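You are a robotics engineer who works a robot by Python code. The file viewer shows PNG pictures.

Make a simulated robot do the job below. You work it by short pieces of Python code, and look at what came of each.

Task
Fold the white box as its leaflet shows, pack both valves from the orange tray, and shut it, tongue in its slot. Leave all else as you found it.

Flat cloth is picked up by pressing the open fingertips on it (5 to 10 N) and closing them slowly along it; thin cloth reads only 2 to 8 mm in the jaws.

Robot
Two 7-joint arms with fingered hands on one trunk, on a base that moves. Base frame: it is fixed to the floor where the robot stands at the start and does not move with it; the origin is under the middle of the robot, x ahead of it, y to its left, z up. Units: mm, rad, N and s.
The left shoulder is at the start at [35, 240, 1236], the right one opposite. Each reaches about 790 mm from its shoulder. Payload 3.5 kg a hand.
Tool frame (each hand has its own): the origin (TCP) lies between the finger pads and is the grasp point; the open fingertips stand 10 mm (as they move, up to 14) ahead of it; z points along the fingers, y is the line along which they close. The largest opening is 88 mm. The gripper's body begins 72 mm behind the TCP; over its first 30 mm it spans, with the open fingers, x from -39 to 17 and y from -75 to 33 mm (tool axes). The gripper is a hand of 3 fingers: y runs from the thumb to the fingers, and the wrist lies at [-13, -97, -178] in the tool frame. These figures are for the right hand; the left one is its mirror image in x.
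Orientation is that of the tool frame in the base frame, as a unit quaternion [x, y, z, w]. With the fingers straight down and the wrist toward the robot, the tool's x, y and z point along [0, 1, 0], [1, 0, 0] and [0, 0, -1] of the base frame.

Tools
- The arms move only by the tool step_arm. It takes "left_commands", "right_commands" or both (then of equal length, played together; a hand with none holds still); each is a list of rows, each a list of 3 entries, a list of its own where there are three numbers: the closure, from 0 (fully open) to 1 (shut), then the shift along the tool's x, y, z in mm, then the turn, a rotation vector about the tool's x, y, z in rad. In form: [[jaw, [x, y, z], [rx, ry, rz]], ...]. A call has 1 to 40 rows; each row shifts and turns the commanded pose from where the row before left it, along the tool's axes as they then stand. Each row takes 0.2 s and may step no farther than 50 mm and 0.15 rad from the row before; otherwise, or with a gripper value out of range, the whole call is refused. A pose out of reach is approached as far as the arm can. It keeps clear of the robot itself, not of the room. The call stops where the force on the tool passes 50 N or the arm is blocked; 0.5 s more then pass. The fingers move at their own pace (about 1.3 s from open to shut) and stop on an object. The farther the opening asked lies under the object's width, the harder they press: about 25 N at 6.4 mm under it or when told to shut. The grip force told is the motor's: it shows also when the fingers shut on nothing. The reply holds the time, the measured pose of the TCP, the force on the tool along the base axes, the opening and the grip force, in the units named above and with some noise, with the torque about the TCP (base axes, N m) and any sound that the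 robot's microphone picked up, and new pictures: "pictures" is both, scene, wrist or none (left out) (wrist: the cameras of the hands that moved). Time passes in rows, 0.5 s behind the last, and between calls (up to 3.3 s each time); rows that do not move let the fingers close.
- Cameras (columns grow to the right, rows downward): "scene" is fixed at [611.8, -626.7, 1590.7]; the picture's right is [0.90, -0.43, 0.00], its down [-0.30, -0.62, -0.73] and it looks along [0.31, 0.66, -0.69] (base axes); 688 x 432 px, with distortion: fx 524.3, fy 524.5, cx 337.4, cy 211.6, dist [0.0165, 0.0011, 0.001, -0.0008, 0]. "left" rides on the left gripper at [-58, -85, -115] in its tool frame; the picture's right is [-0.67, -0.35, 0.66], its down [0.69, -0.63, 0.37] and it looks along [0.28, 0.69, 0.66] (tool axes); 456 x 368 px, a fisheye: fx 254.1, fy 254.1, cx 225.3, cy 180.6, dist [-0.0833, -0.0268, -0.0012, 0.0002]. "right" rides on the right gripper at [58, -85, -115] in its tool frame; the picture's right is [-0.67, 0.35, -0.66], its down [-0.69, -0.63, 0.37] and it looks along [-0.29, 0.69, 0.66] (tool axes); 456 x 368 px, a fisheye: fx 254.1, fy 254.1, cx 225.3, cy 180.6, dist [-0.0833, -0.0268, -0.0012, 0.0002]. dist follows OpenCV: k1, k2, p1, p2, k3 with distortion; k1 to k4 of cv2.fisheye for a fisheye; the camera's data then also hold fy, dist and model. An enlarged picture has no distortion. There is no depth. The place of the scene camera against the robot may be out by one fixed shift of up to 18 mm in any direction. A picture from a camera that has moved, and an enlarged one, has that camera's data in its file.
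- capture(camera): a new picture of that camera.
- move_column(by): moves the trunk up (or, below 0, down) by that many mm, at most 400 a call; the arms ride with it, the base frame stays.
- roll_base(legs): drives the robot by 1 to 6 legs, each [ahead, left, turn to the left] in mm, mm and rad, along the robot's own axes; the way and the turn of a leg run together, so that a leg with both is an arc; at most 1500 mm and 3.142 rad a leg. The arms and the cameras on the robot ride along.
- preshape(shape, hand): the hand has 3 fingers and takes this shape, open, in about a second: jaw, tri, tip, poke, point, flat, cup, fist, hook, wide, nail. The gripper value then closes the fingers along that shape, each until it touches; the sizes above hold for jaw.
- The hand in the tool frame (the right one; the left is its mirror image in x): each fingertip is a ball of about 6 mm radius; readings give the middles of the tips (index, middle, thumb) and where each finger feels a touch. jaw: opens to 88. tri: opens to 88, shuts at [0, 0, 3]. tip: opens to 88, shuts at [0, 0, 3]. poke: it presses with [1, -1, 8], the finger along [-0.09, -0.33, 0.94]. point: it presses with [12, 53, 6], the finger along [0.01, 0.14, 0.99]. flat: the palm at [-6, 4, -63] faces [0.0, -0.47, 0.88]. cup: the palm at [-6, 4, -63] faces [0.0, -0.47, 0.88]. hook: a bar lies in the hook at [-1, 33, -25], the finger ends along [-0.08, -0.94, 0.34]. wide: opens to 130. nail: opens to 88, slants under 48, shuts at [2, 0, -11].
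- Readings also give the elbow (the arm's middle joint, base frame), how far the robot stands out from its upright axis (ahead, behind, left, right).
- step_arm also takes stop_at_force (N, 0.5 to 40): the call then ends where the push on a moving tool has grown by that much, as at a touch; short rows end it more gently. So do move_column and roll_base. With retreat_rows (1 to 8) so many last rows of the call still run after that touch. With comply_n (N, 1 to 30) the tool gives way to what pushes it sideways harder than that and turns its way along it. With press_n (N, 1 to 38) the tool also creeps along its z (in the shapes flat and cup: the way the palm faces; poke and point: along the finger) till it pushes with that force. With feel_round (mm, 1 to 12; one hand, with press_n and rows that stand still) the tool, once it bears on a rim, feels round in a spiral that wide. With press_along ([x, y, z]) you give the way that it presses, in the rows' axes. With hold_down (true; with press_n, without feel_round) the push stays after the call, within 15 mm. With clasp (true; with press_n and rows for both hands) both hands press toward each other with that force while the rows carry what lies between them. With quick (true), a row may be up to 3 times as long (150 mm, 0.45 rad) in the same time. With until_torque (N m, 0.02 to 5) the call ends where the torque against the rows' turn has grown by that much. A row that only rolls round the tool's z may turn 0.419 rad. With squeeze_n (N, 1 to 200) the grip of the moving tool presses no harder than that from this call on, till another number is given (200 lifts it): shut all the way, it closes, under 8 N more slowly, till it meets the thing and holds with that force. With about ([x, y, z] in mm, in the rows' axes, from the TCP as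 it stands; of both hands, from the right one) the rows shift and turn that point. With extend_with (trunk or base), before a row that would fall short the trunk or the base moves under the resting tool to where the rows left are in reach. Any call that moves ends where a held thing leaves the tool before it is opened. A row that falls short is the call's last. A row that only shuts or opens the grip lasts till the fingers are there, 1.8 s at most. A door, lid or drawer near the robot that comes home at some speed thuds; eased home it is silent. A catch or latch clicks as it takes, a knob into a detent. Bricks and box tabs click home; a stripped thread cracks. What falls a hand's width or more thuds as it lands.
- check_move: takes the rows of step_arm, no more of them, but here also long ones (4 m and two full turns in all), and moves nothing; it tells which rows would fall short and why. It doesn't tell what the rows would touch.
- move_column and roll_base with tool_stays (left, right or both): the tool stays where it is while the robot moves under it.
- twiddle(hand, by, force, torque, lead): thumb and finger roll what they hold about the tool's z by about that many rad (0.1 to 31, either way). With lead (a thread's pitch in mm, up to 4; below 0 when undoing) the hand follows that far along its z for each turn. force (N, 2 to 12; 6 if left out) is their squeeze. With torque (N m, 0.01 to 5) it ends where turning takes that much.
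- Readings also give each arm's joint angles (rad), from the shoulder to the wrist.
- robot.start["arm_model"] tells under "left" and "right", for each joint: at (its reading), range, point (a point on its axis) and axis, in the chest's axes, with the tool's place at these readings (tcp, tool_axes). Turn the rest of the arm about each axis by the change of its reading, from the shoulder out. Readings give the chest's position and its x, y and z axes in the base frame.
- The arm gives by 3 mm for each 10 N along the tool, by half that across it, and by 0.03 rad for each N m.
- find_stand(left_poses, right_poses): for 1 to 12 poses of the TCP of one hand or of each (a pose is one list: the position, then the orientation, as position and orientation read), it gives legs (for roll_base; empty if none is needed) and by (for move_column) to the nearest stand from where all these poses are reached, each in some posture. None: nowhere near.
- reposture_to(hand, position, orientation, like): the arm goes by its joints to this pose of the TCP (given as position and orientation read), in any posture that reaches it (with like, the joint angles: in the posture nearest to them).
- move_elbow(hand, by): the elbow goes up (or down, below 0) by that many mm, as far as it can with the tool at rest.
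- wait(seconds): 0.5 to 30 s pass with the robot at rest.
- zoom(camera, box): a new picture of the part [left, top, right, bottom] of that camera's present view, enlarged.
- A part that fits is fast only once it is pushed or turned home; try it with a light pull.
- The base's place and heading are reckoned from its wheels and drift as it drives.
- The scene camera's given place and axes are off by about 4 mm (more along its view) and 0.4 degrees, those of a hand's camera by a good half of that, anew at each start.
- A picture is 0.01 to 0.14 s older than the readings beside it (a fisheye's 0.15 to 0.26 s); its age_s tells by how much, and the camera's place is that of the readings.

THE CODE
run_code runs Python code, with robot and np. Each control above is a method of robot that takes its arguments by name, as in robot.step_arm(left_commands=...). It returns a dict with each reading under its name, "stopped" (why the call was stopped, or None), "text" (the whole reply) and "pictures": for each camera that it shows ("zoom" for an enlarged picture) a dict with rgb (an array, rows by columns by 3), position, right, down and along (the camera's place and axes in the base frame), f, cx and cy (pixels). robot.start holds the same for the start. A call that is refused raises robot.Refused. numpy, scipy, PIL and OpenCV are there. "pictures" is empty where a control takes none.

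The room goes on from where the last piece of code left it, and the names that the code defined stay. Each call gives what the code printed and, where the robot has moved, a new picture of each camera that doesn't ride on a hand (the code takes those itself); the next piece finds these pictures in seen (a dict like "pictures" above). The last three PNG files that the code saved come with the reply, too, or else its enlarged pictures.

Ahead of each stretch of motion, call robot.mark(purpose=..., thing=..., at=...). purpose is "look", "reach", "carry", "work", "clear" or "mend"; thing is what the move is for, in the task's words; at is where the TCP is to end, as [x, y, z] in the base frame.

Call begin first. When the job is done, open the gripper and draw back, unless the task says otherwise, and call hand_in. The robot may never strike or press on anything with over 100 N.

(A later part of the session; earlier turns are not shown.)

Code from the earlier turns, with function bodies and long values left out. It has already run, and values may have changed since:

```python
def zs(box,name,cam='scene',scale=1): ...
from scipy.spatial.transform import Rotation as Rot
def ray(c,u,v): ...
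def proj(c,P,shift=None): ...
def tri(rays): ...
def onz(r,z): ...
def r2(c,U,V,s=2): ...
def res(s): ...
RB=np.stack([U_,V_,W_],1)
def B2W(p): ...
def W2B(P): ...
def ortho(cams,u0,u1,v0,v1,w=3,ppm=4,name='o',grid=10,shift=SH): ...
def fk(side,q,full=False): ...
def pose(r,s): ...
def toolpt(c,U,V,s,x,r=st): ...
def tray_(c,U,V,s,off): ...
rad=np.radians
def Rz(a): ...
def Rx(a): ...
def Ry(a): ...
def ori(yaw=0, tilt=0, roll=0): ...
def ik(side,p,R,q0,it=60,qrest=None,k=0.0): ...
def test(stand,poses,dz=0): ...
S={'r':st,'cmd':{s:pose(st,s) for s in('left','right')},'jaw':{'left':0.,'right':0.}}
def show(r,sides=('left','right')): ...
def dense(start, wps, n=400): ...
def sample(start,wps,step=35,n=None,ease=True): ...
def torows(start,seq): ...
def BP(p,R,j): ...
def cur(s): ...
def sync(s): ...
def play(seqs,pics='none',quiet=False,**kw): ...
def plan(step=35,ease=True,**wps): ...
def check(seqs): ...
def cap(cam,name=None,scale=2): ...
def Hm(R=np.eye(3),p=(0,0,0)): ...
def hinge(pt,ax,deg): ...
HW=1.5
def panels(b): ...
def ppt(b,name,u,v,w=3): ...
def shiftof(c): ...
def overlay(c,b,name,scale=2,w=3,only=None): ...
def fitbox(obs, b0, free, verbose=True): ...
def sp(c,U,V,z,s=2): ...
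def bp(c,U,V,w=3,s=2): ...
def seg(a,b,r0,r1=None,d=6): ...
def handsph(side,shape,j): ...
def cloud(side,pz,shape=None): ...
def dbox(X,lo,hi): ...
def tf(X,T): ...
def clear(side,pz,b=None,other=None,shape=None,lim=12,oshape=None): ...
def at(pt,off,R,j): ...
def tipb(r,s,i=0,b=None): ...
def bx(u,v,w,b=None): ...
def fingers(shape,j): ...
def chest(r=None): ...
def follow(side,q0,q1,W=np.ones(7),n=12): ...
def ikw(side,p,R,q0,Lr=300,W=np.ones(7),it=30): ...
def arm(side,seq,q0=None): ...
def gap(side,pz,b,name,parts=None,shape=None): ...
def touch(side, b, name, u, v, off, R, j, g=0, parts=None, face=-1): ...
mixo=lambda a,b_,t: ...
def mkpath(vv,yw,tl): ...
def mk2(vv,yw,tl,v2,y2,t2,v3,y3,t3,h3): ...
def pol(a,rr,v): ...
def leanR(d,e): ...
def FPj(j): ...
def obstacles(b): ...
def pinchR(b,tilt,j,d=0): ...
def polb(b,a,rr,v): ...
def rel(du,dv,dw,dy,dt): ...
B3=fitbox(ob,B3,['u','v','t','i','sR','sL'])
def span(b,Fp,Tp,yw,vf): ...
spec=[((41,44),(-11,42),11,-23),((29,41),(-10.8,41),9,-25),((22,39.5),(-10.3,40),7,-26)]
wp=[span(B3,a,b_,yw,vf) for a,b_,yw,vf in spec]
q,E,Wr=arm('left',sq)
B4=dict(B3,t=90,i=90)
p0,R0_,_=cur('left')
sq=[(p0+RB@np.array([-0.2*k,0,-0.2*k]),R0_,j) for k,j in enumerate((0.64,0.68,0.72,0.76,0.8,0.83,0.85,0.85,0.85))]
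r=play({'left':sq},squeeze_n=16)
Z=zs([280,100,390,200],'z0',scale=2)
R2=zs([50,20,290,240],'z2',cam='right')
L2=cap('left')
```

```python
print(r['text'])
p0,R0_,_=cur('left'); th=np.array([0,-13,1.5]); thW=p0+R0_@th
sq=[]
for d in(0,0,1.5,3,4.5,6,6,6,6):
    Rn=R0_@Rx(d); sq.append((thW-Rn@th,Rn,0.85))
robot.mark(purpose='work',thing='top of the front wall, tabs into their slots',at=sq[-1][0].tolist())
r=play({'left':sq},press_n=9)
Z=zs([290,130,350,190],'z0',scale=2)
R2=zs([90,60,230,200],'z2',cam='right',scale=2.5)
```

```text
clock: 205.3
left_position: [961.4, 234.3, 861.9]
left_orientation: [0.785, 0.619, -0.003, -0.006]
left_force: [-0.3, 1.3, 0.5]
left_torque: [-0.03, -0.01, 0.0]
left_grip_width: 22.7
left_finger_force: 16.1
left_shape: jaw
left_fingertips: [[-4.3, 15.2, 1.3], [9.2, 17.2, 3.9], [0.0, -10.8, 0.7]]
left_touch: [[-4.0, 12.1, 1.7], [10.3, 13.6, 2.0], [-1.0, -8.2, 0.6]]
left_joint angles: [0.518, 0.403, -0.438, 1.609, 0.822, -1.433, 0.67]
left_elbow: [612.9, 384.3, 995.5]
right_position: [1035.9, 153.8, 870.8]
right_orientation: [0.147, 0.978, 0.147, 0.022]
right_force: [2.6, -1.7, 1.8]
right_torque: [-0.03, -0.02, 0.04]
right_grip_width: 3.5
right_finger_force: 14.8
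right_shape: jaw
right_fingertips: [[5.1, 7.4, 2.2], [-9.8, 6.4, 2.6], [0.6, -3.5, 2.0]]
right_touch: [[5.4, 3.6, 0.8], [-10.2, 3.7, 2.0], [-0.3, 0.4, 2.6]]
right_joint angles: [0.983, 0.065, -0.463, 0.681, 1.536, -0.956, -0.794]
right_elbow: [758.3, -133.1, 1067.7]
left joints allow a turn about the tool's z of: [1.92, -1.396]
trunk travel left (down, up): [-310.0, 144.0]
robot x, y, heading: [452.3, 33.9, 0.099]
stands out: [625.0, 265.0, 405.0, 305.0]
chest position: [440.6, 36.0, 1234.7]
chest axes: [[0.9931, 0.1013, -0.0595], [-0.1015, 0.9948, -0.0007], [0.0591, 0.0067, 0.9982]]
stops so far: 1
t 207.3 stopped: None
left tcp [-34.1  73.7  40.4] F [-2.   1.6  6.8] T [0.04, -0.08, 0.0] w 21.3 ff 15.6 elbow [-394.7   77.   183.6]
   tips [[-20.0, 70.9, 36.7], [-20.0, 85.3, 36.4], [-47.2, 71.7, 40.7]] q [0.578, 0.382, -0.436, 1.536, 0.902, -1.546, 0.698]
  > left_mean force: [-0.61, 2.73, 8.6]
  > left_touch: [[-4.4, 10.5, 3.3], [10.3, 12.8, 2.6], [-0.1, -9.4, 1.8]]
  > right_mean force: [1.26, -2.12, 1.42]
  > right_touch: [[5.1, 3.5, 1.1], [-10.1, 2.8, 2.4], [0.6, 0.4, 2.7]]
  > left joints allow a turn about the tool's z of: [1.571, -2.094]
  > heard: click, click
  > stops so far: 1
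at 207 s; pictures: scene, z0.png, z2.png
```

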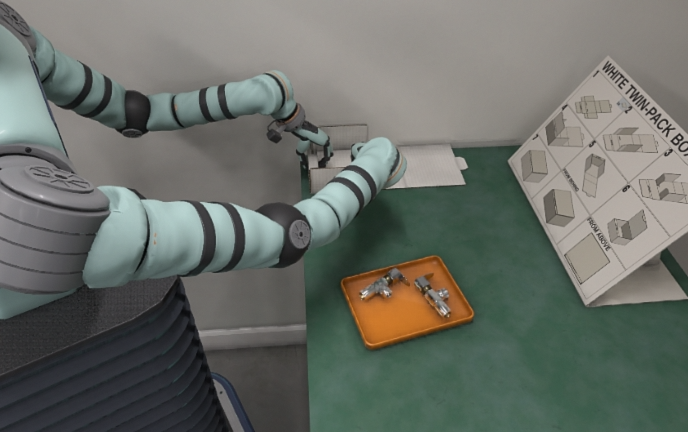

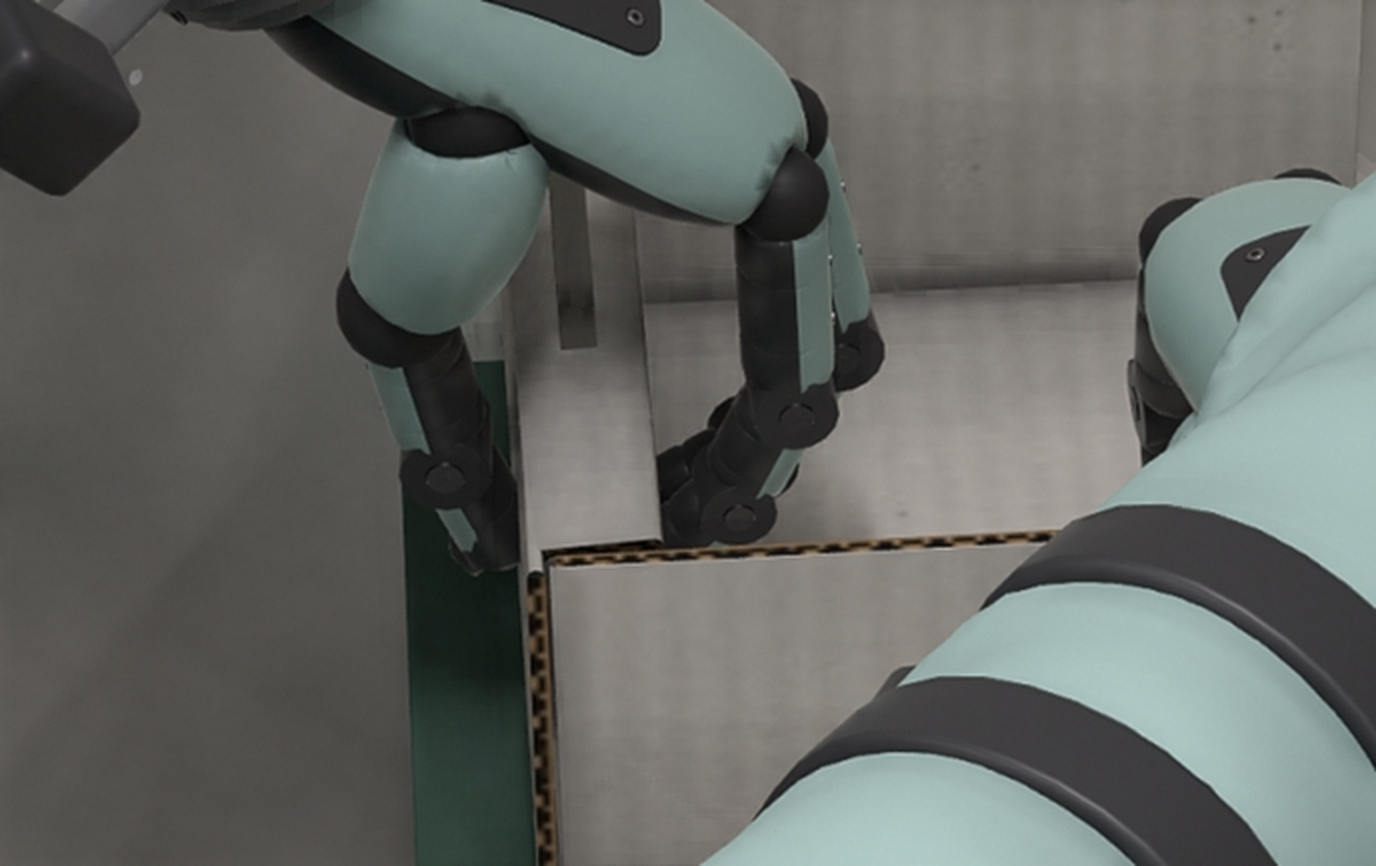

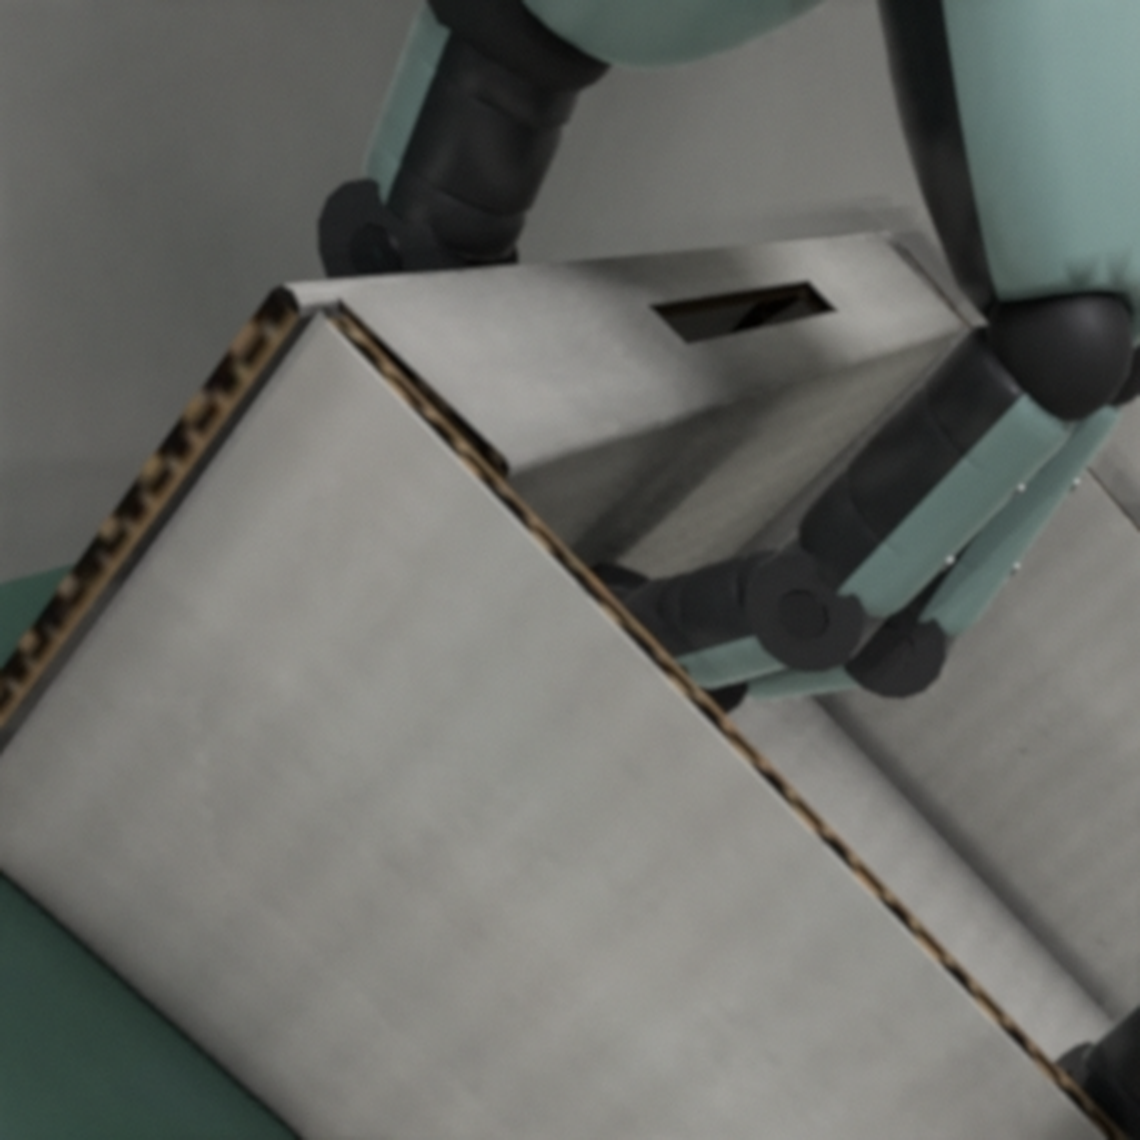

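```python
BF=dict(u=-39.5,v=101,yaw=2.1,f=90,t=90,i=90,sL=89,sR=89,eL=90,eR=90)
_p0=panels
def panels(b):
    o=_p0(b); g=lambda k:b.get(k,0.)
    rect=lambda u0,u1,v0,v1:[(u0,v0),(u1,v0),(u1,v1),(u0,v1)]
    T=o['b'][0]; o['b']=(T,[rect(141.5,212.3,-76.3,76.3)])
    T=T@hinge((212.3,0,HW),(0,-1,0),g('l')); o['l']=(T,[rect(212.3,347.2,-76.3,76.3)])
    T=T@hinge((348.3,0,HW),(0,-1,0),g('g')); o['g']=(T,[[(347.2,24),(359.2,24),(368,17),(368,-17),(359.2,-24),(347.2,-24)]])
    return o
def hs(bdeg,p=12,yaw=0):
    e=np.array([np.cos(rad(bdeg)),0,np.sin(rad(bdeg))]); y=np.array([np.sin(rad(bdeg)),0,-np.cos(rad(bdeg))])
    z=np.cos(rad(p))*np.array([0,1.,0])-np.sin(rad(p))*e
    return Rz(yaw)@np.stack([np.cross(y,z),y,z],1)
BC=dict(BF,u=-40,v=-42,yaw=0)
def carry(b0,b1,pz,dw=0):
    T=panels(b1)['base'][0]@np.linalg.inv(panels(b0)['base'][0])
    return BP(T[:3,:3]@W2B(pz[0])+T[:3,3]+[0,0,dw],T[:3,:3]@RB.T@pz[1],pz[2])
sync('left'); l_now=cur('left')
lc=carry(BF,dict(BC,pitch=-11),l_now,3.5)
FR=(-2,49.5,2.5)
pre=at(ppt(BC,'base',322,-102,26),FR,hs(50),0)
ins=at(ppt(BC,'base',322,-58,19),FR,hs(50),0)
Bt=dict(BC,pitch=-8,b=-2)
print(W2B(pre[0]),clear('right',pre,Bt,lc,lim=15),'|',clear('right',ins,Bt,lc,lim=15))
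p0,R0_,_=cur('right')
wr=[(p0-R0_@[0,0,4],R0_,0.7),(p0-R0_@[0,0,42],R0_,0.55),BP((140,-100,135),Rot.from_rotvec(Rot.from_matrix(hs(50)@(RB.T@R0_).T).as_rotvec()*0.4).as_matrix()@RB.T@R0_,0.3),BP((225,-175,110),hs(62,25),0.05),pre]
sqr=sample(cur('right'),wr,step=32); print(len(sqr)); q,E,Wr=arm('right',sqr)
up=[ins]+[at(ppt(dict(BC,b=a),'l',332,-58,-7),FR,hs(h),0) for a,h in((20,50),(35,50))]+[BP(ppt(dict(BC,b=a),'l',332,-58,1.5),hs(a),1) for a in(55,72,90)]
squ=sample(pre,up,step=32); arm('right',squ,q)
print(robot.check_move(right_commands=torows(cur('right'),sqr+squ[1::2]))['text'])
```

```text
[ 245.7 -146.    59.7] middle-table:13 | index-l:-3 middle-table:6
31
right elbow max v -342 min w 206 end [ -55.7 -458.6  212.2] wrist max v -117 end [ 187.2 -322.7  140.8] err 0 q [0.73, 0.35, -0.16, 0.77, 1.53, -0.78, 1.19]
right elbow max v -409 min w 143 end [-147.  -509.3  142.5] wrist max v -276 end [   4.6 -276.7  216.5] err 0 q [0.35, 0.29, -0.35, 1.79, 0.33, -0.62, 1.82]
every row is in reach
right fingertips at the last pose, as now bent (base frame): [[1025.0, 23.0, 1016.0], [1023.0, 22.0, 1001.0], [1013.0, 27.0, 1011.0]]
at 207 s; pictures: scene
```

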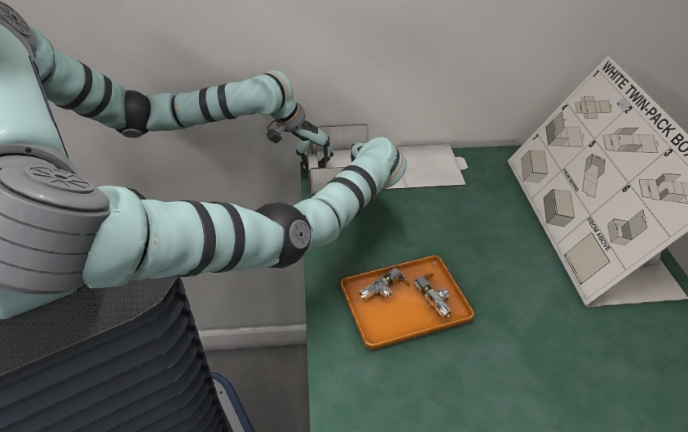

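```python
n=len(sqr)
mid=carry(BF,dict(BF,v=80,pitch=-2),l_now,3.0)
sql=[l_now]*6+sample(l_now,[mid,lc],n=19); sql+=[sql[-1]]*(n-len(sql))
def boxat(pz):
    T=Hm(RB.T@pz[1],W2B(pz[0]))@np.linalg.inv(Hm(RB.T@l_now[1],W2B(l_now[0])))@panels(BF)['base'][0]
    return dict(BF,u=T[0,3],v=T[1,3],w=T[2,3],yaw=np.degrees(np.arctan2(T[1,0],T[0,0])),pitch=-np.degrees(np.arcsin(T[2,0])))
cl=[clear('right',a,boxat(c),c,lim=10) for a,c in zip(sqr,sql)]; print(cl); arm('left',sql)
if not any(':-' in c for c in cl[5:]):
    robot.mark(purpose='carry',thing='white box',at=lc[0].tolist())
    r=play({'left':sql,'right':sqr})
Z=zs([280,130,510,280],'z0',scale=2); overlay(Z,Bt,'z0')
R2=cap('right'); overlay(R2,Bt,'z2',2.5)
L2=cap('left'); overlay(L2,Bt,'z1',2.5)
```

```text
['index-sR:3 middle-sR:4 thumb-sR:4 index-o.index:52', 'index-sR:7 middle-sR:8 index-o.index:51', 'index-sR:9 middle-sR:9 index-o.index:53', 'index-o.index:55', '', '', '', '', '', '', '', '', '', '', '', '', '', '', '', '', '', '', '', '', '', '', '', '', '', '', '']
left elbow max v 75 min w 141 end [-422.3   10.1  141.3] wrist max v 73 end [-155.2  -67.6  213.2] err 0 q [0.4, 0.21, -0.63, 1.8, 0.53, -1.49, 0.89]
  off left [ 2.1 -1.9 -3.1] 0.6
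  off right [0.4 2.7 0.5] 0.2
t 214.0 stopped: None
left tcp [-41.4 -71.4  40.9] F [ 0.4 -0.4  1.8] T [-0.0, 0.05, 0.02] w 21.0 ff 16.2 elbow [-419.4    5.5  139.7]
   tips [[-24.4, -74.5, 39.0], [-24.1, -58.8, 38.8], [-52.7, -73.3, 38.9]] q [0.396, 0.204, -0.632, 1.803, 0.531, -1.501, 0.895]
right tcp [ 246.1 -143.3   60.2] F [-0.1 -0.5 -0.4] T [0.01, 0.01, 0.02] w 82.4 ff 0.1 elbow [ -57.9 -459.2  208.6]
   tips [[285.4, -139.4, 34.4], [277.5, -142.8, 21.6], [208.1, -142.3, 91.9]] q [0.712, 0.353, -0.166, 0.808, 1.496, -0.78, 1.229]
  > left_touch: [[-4.6, 12.6, 3.3], [10.1, 14.2, 3.1], [-0.2, -7.6, 1.4]]
  > left joints allow a turn about the tool's z of: [4.887, -0.524]
  > right joints allow a turn about the tool's z of: [0.524, -0.349]
  > stops so far: 1
at 214 s; pictures: scene, z0.png, z2.png, z1.png
```

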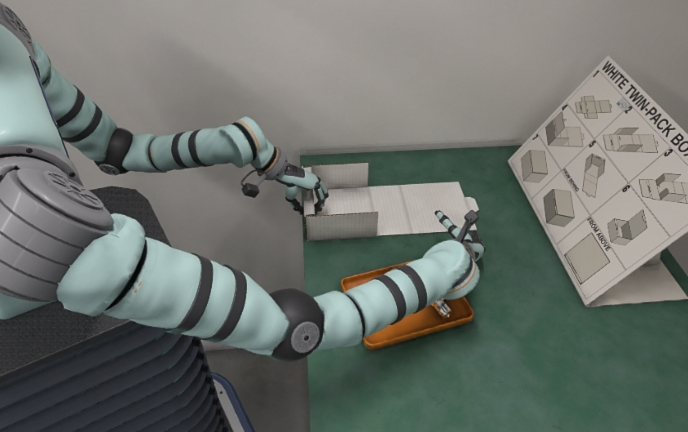

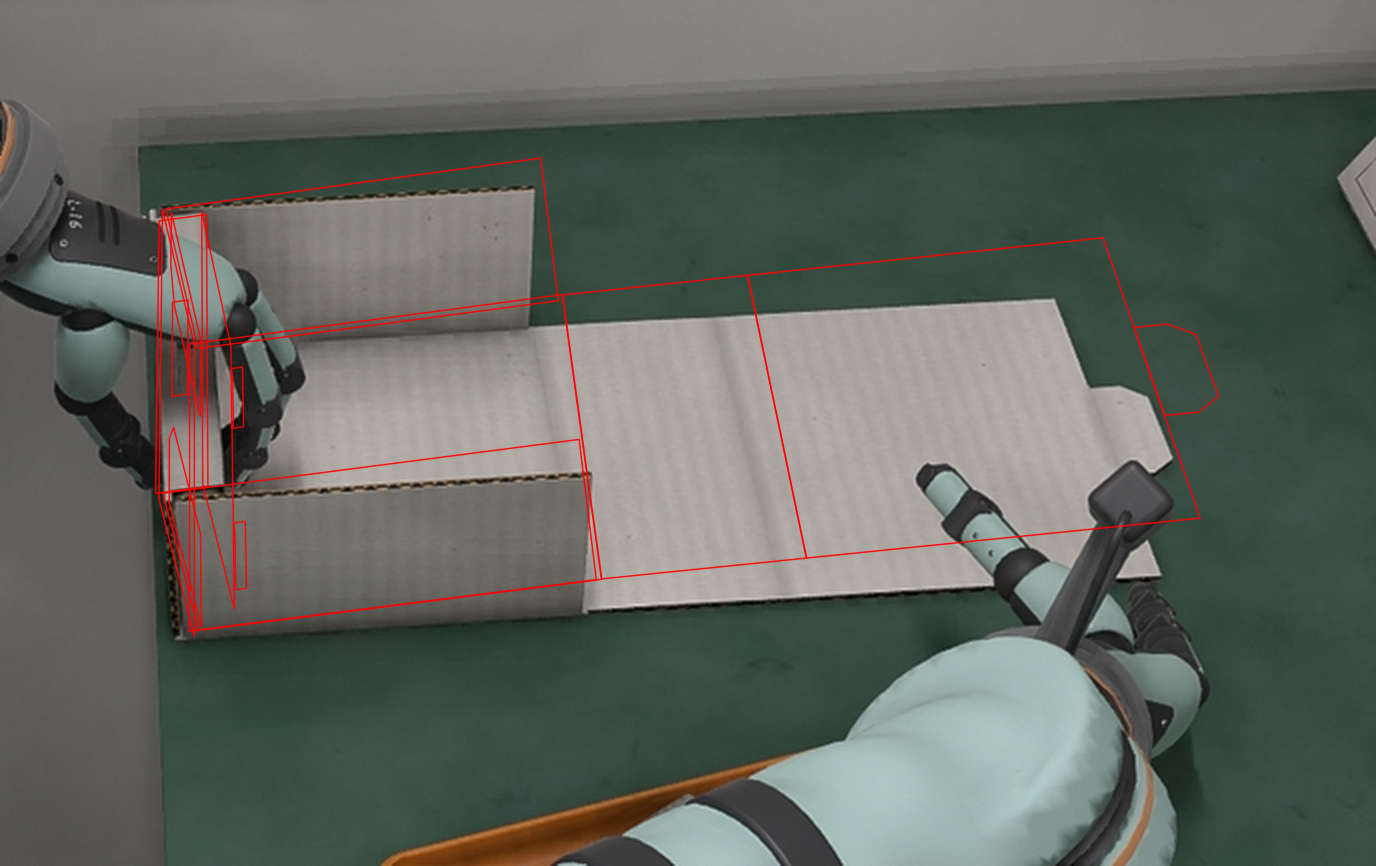

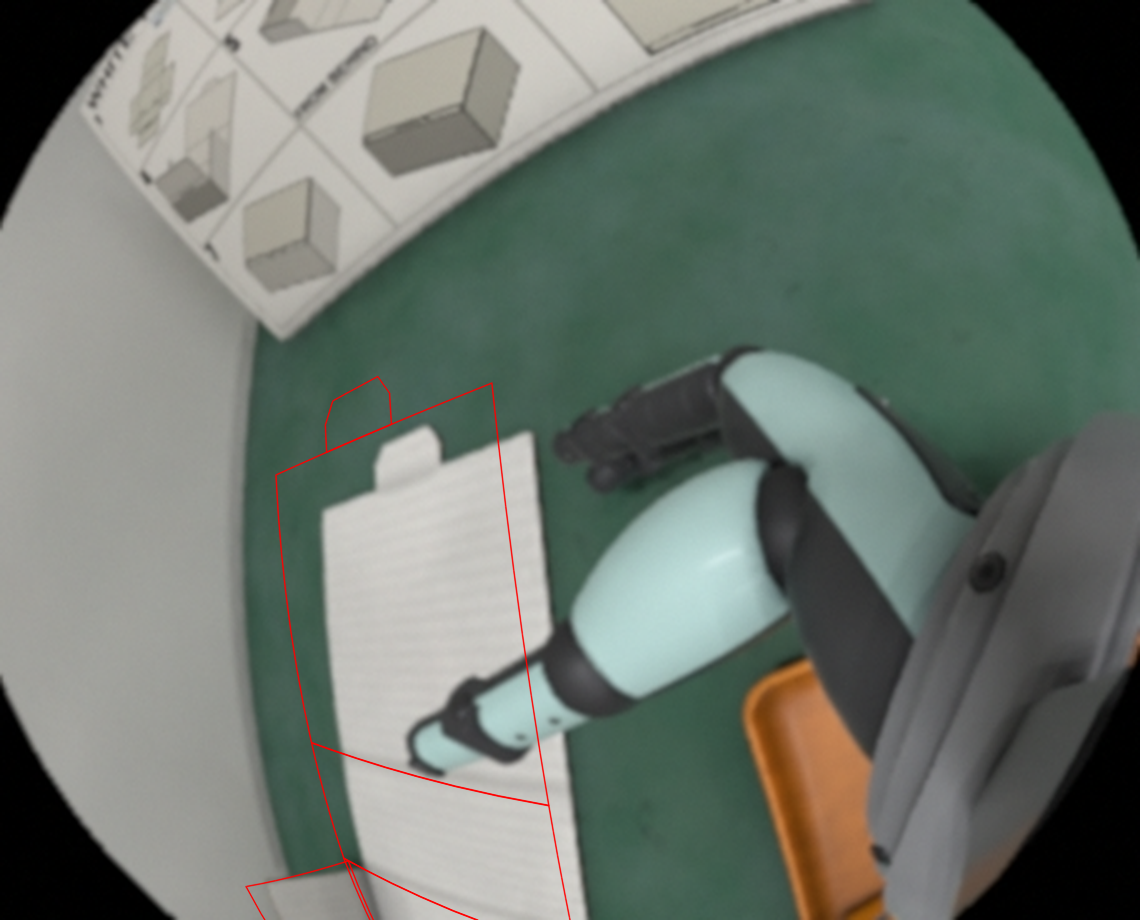

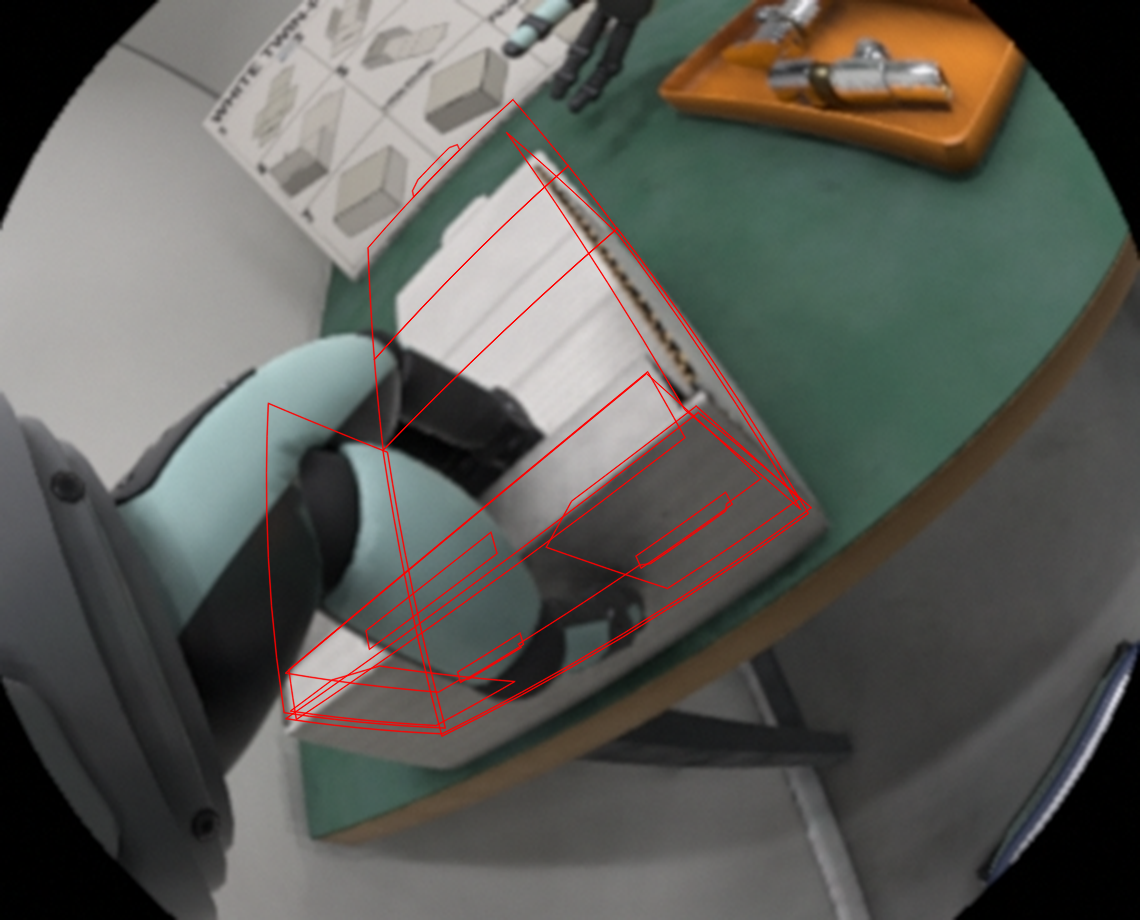

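```python
C0=cap('scene','scene',2)
R2=cap('right','right',2)
L2=cap('left','left',2)
print(S['r']['text'])
```

```text
clock: 214.0
left_position: [897.0, 103.5, 860.9]
left_orientation: [0.794, 0.606, 0.012, 0.034]
left_force: [0.2, -0.5, 1.8]
left_torque: [0.02, 0.05, 0.02]
left_grip_width: 21.0
left_finger_force: 16.2
left_shape: jaw
left_fingertips: [[-5.4, 16.2, 3.1], [10.1, 18.7, 3.2], [-0.3, -11.6, 1.2]]
left_touch: [[-4.6, 12.6, 3.3], [10.1, 14.2, 3.1], [-0.2, -7.6, 1.4]]
left_joint angles: [0.396, 0.204, -0.632, 1.803, 0.531, -1.501, 0.895]
left_elbow: [580.0, 323.3, 959.7]
right_position: [1132.7, -76.1, 880.2]
right_orientation: [0.729, 0.221, 0.347, -0.547]
right_force: [-0.3, -0.4, -0.4]
right_torque: [0.01, 0.01, 0.02]
right_grip_width: 82.4
right_finger_force: 0.1
right_shape: jaw
right_fingertips: [[6.3, 46.7, 2.8], [-8.9, 48.9, 2.6], [0.0, -49.5, 1.0]]
right_joint angles: [0.712, 0.353, -0.166, 0.808, 1.496, -0.78, 1.229]
right_elbow: [728.7, -246.3, 1028.6]
left joints allow a turn about the tool's z of: [4.887, -0.524]
right joints allow a turn about the tool's z of: [0.524, -0.349]
trunk travel left (down, up): [-310.0, 144.0]
robot x, y, heading: [452.3, 33.9, 0.099]
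stands out: [712.0, 265.0, 339.0, 377.0]
chest position: [441.9, 34.6, 1234.2]
chest axes: [[0.9931, 0.1014, -0.0591], [-0.1015, 0.9948, 0.0005], [0.0588, 0.0055, 0.9983]]
stops so far: 1
at 214 s; pictures: scene.png, right.png, left.png
```

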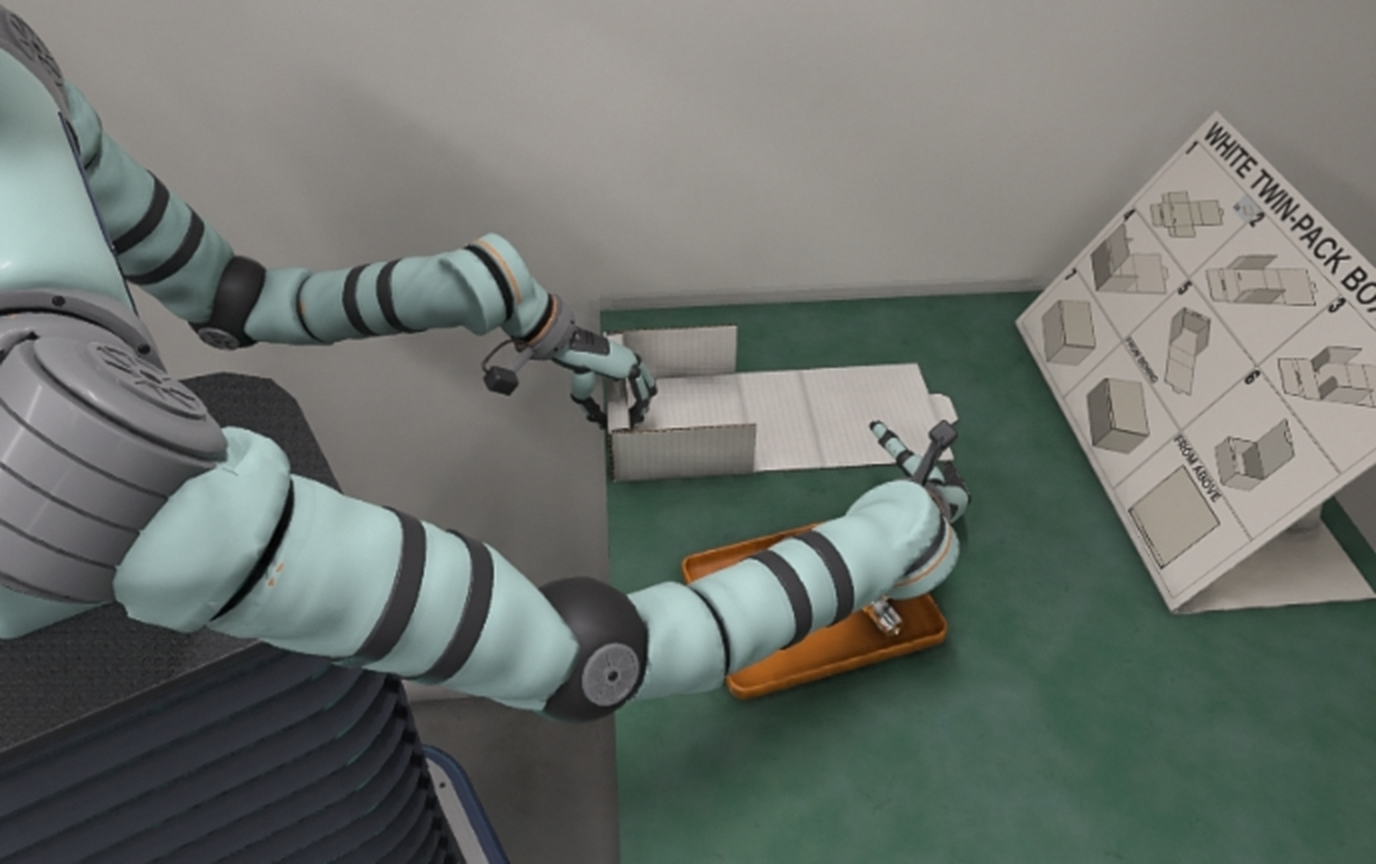

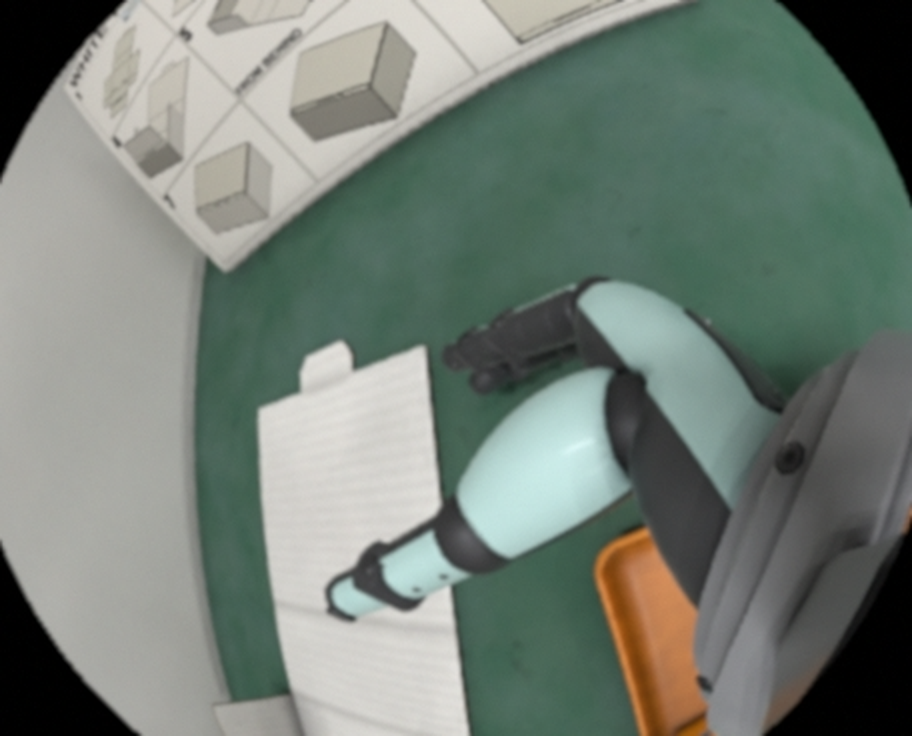

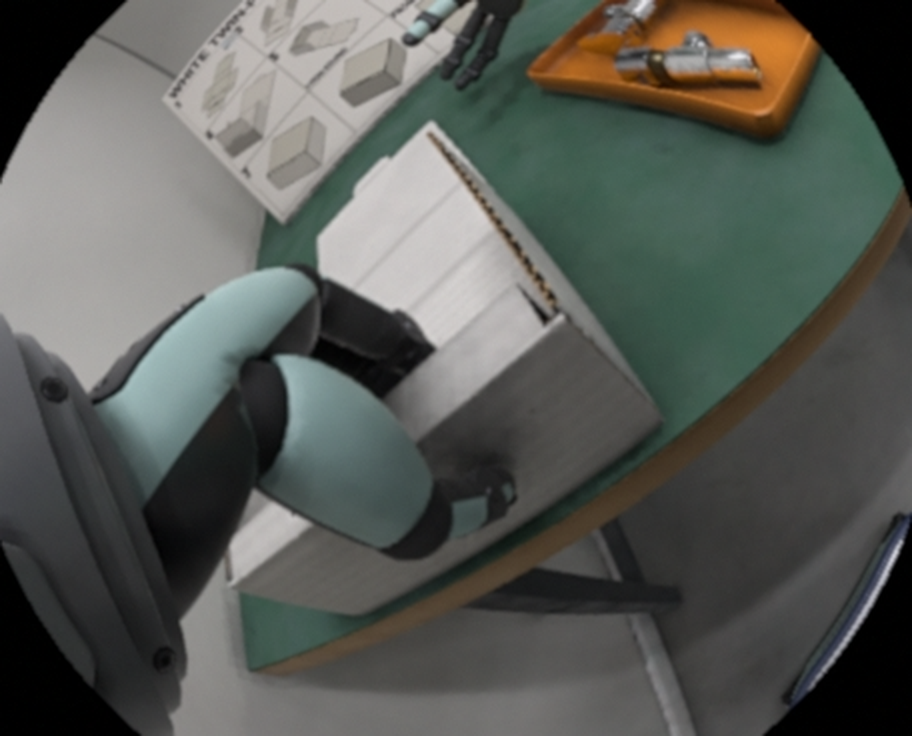

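```python
ZL=zs([500,50,688,310],'leaf',scale=2)
Z=zs([275,140,495,260],'Z',scale=2)
print(Z['rgb'].shape)
ZL2=zs([500,130,600,250],'leaf2',scale=2)
```

```text
(433, 688, 3)
at 214 s; pictures: leaf.png, Z.png, leaf2.png
```

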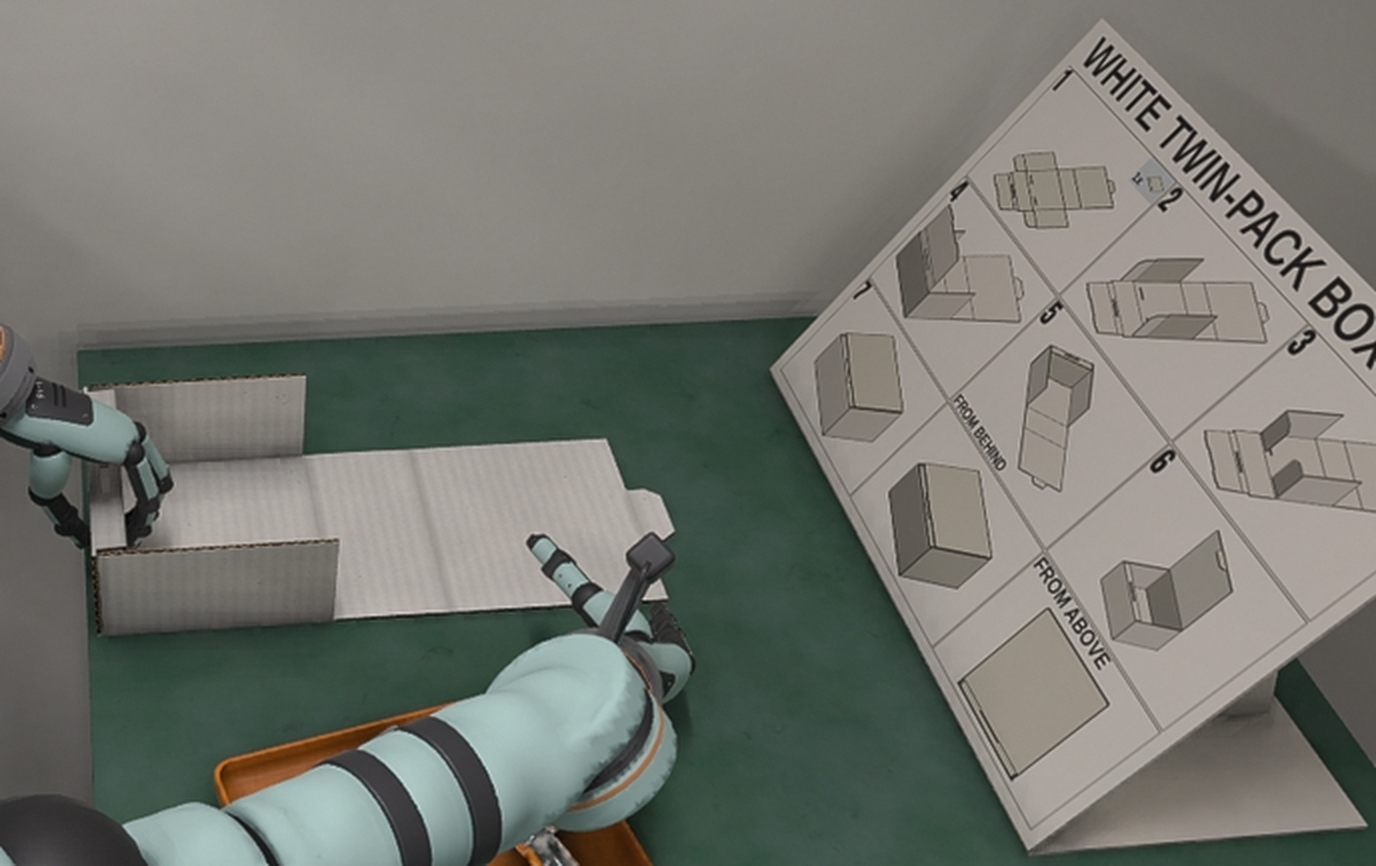

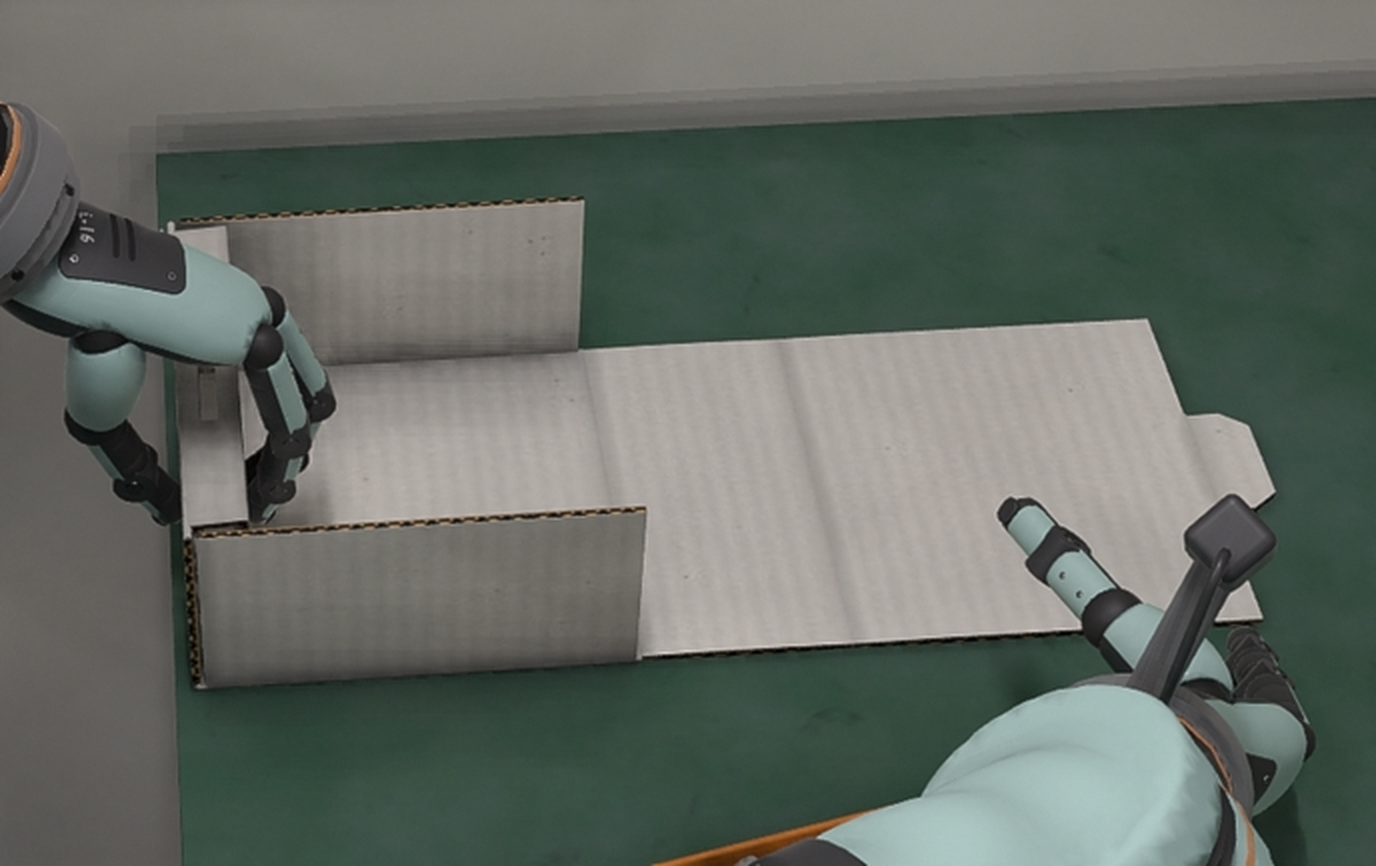

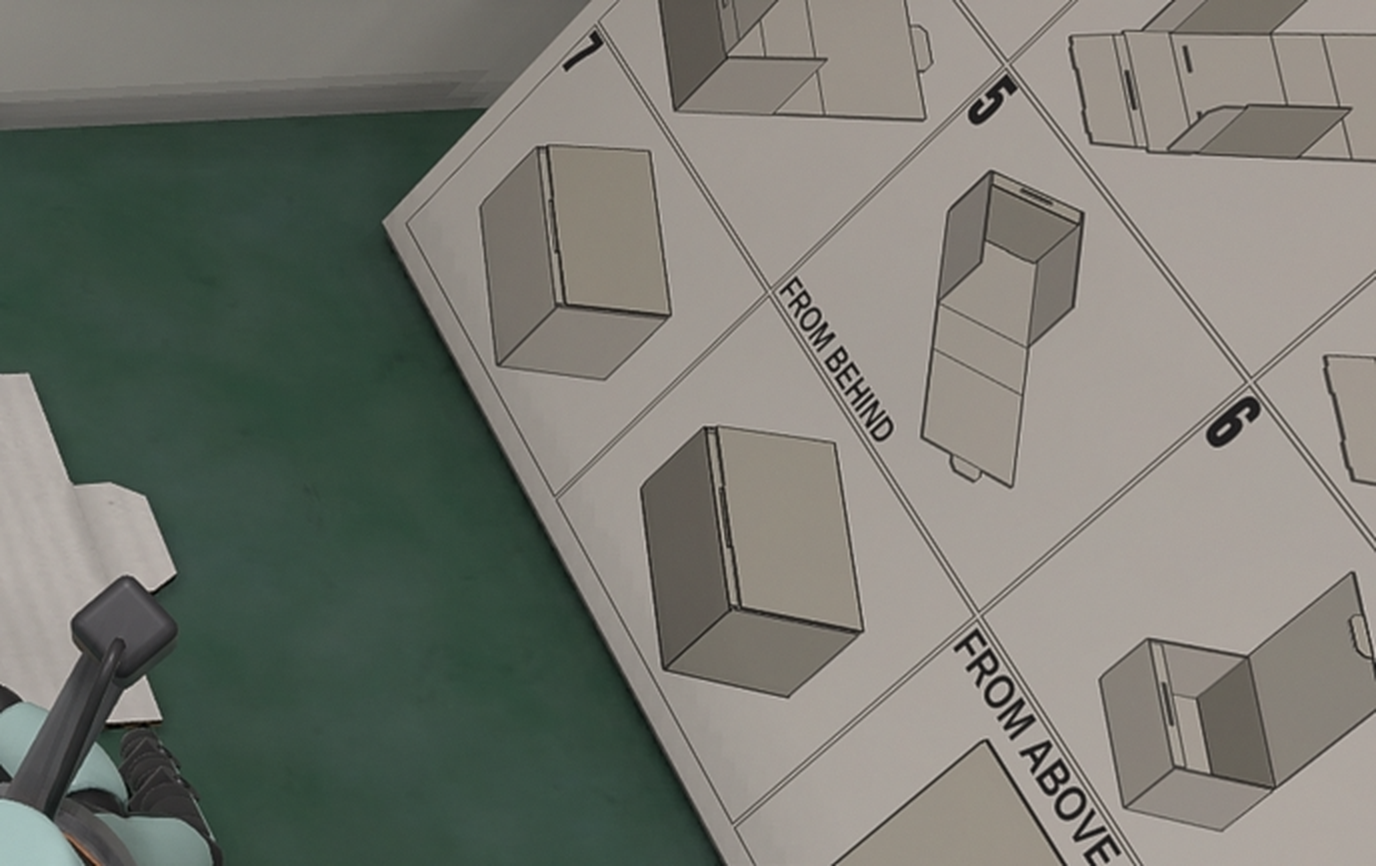

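```python
obs=[(Z,2,1147,319,'l',347.2,76.3,3),(Z,2,1262,619,'l',347.2,-76.3,3),(Z,2,1274,492,'g',368,-17,3),(Z,2,1249,425,'g',368,17,3),(Z,2,579,349,'b',141.5,76.3,3),(Z,2,640,656,'b',141.5,-76.3,3)]
B1=fitbox(obs,BC,['u','v','yaw'])
overlay(Z,B1,'ov')
overlay(L2,B1,'ovL')
overlay(R2,B1,'ovR')
```

```text
{'u': -48.78, 'v': -43.99, 'yaw': 2.46, 'f': 90, 't': 90, 'i': 90, 'sL': 89, 'sR': 89, 'eL': 90, 'eR': 90} res [0.3 0.2 0.1 0.6 0.9 0.2]
at 214 s; pictures: ov.png, ovL.png, ovR.png
```

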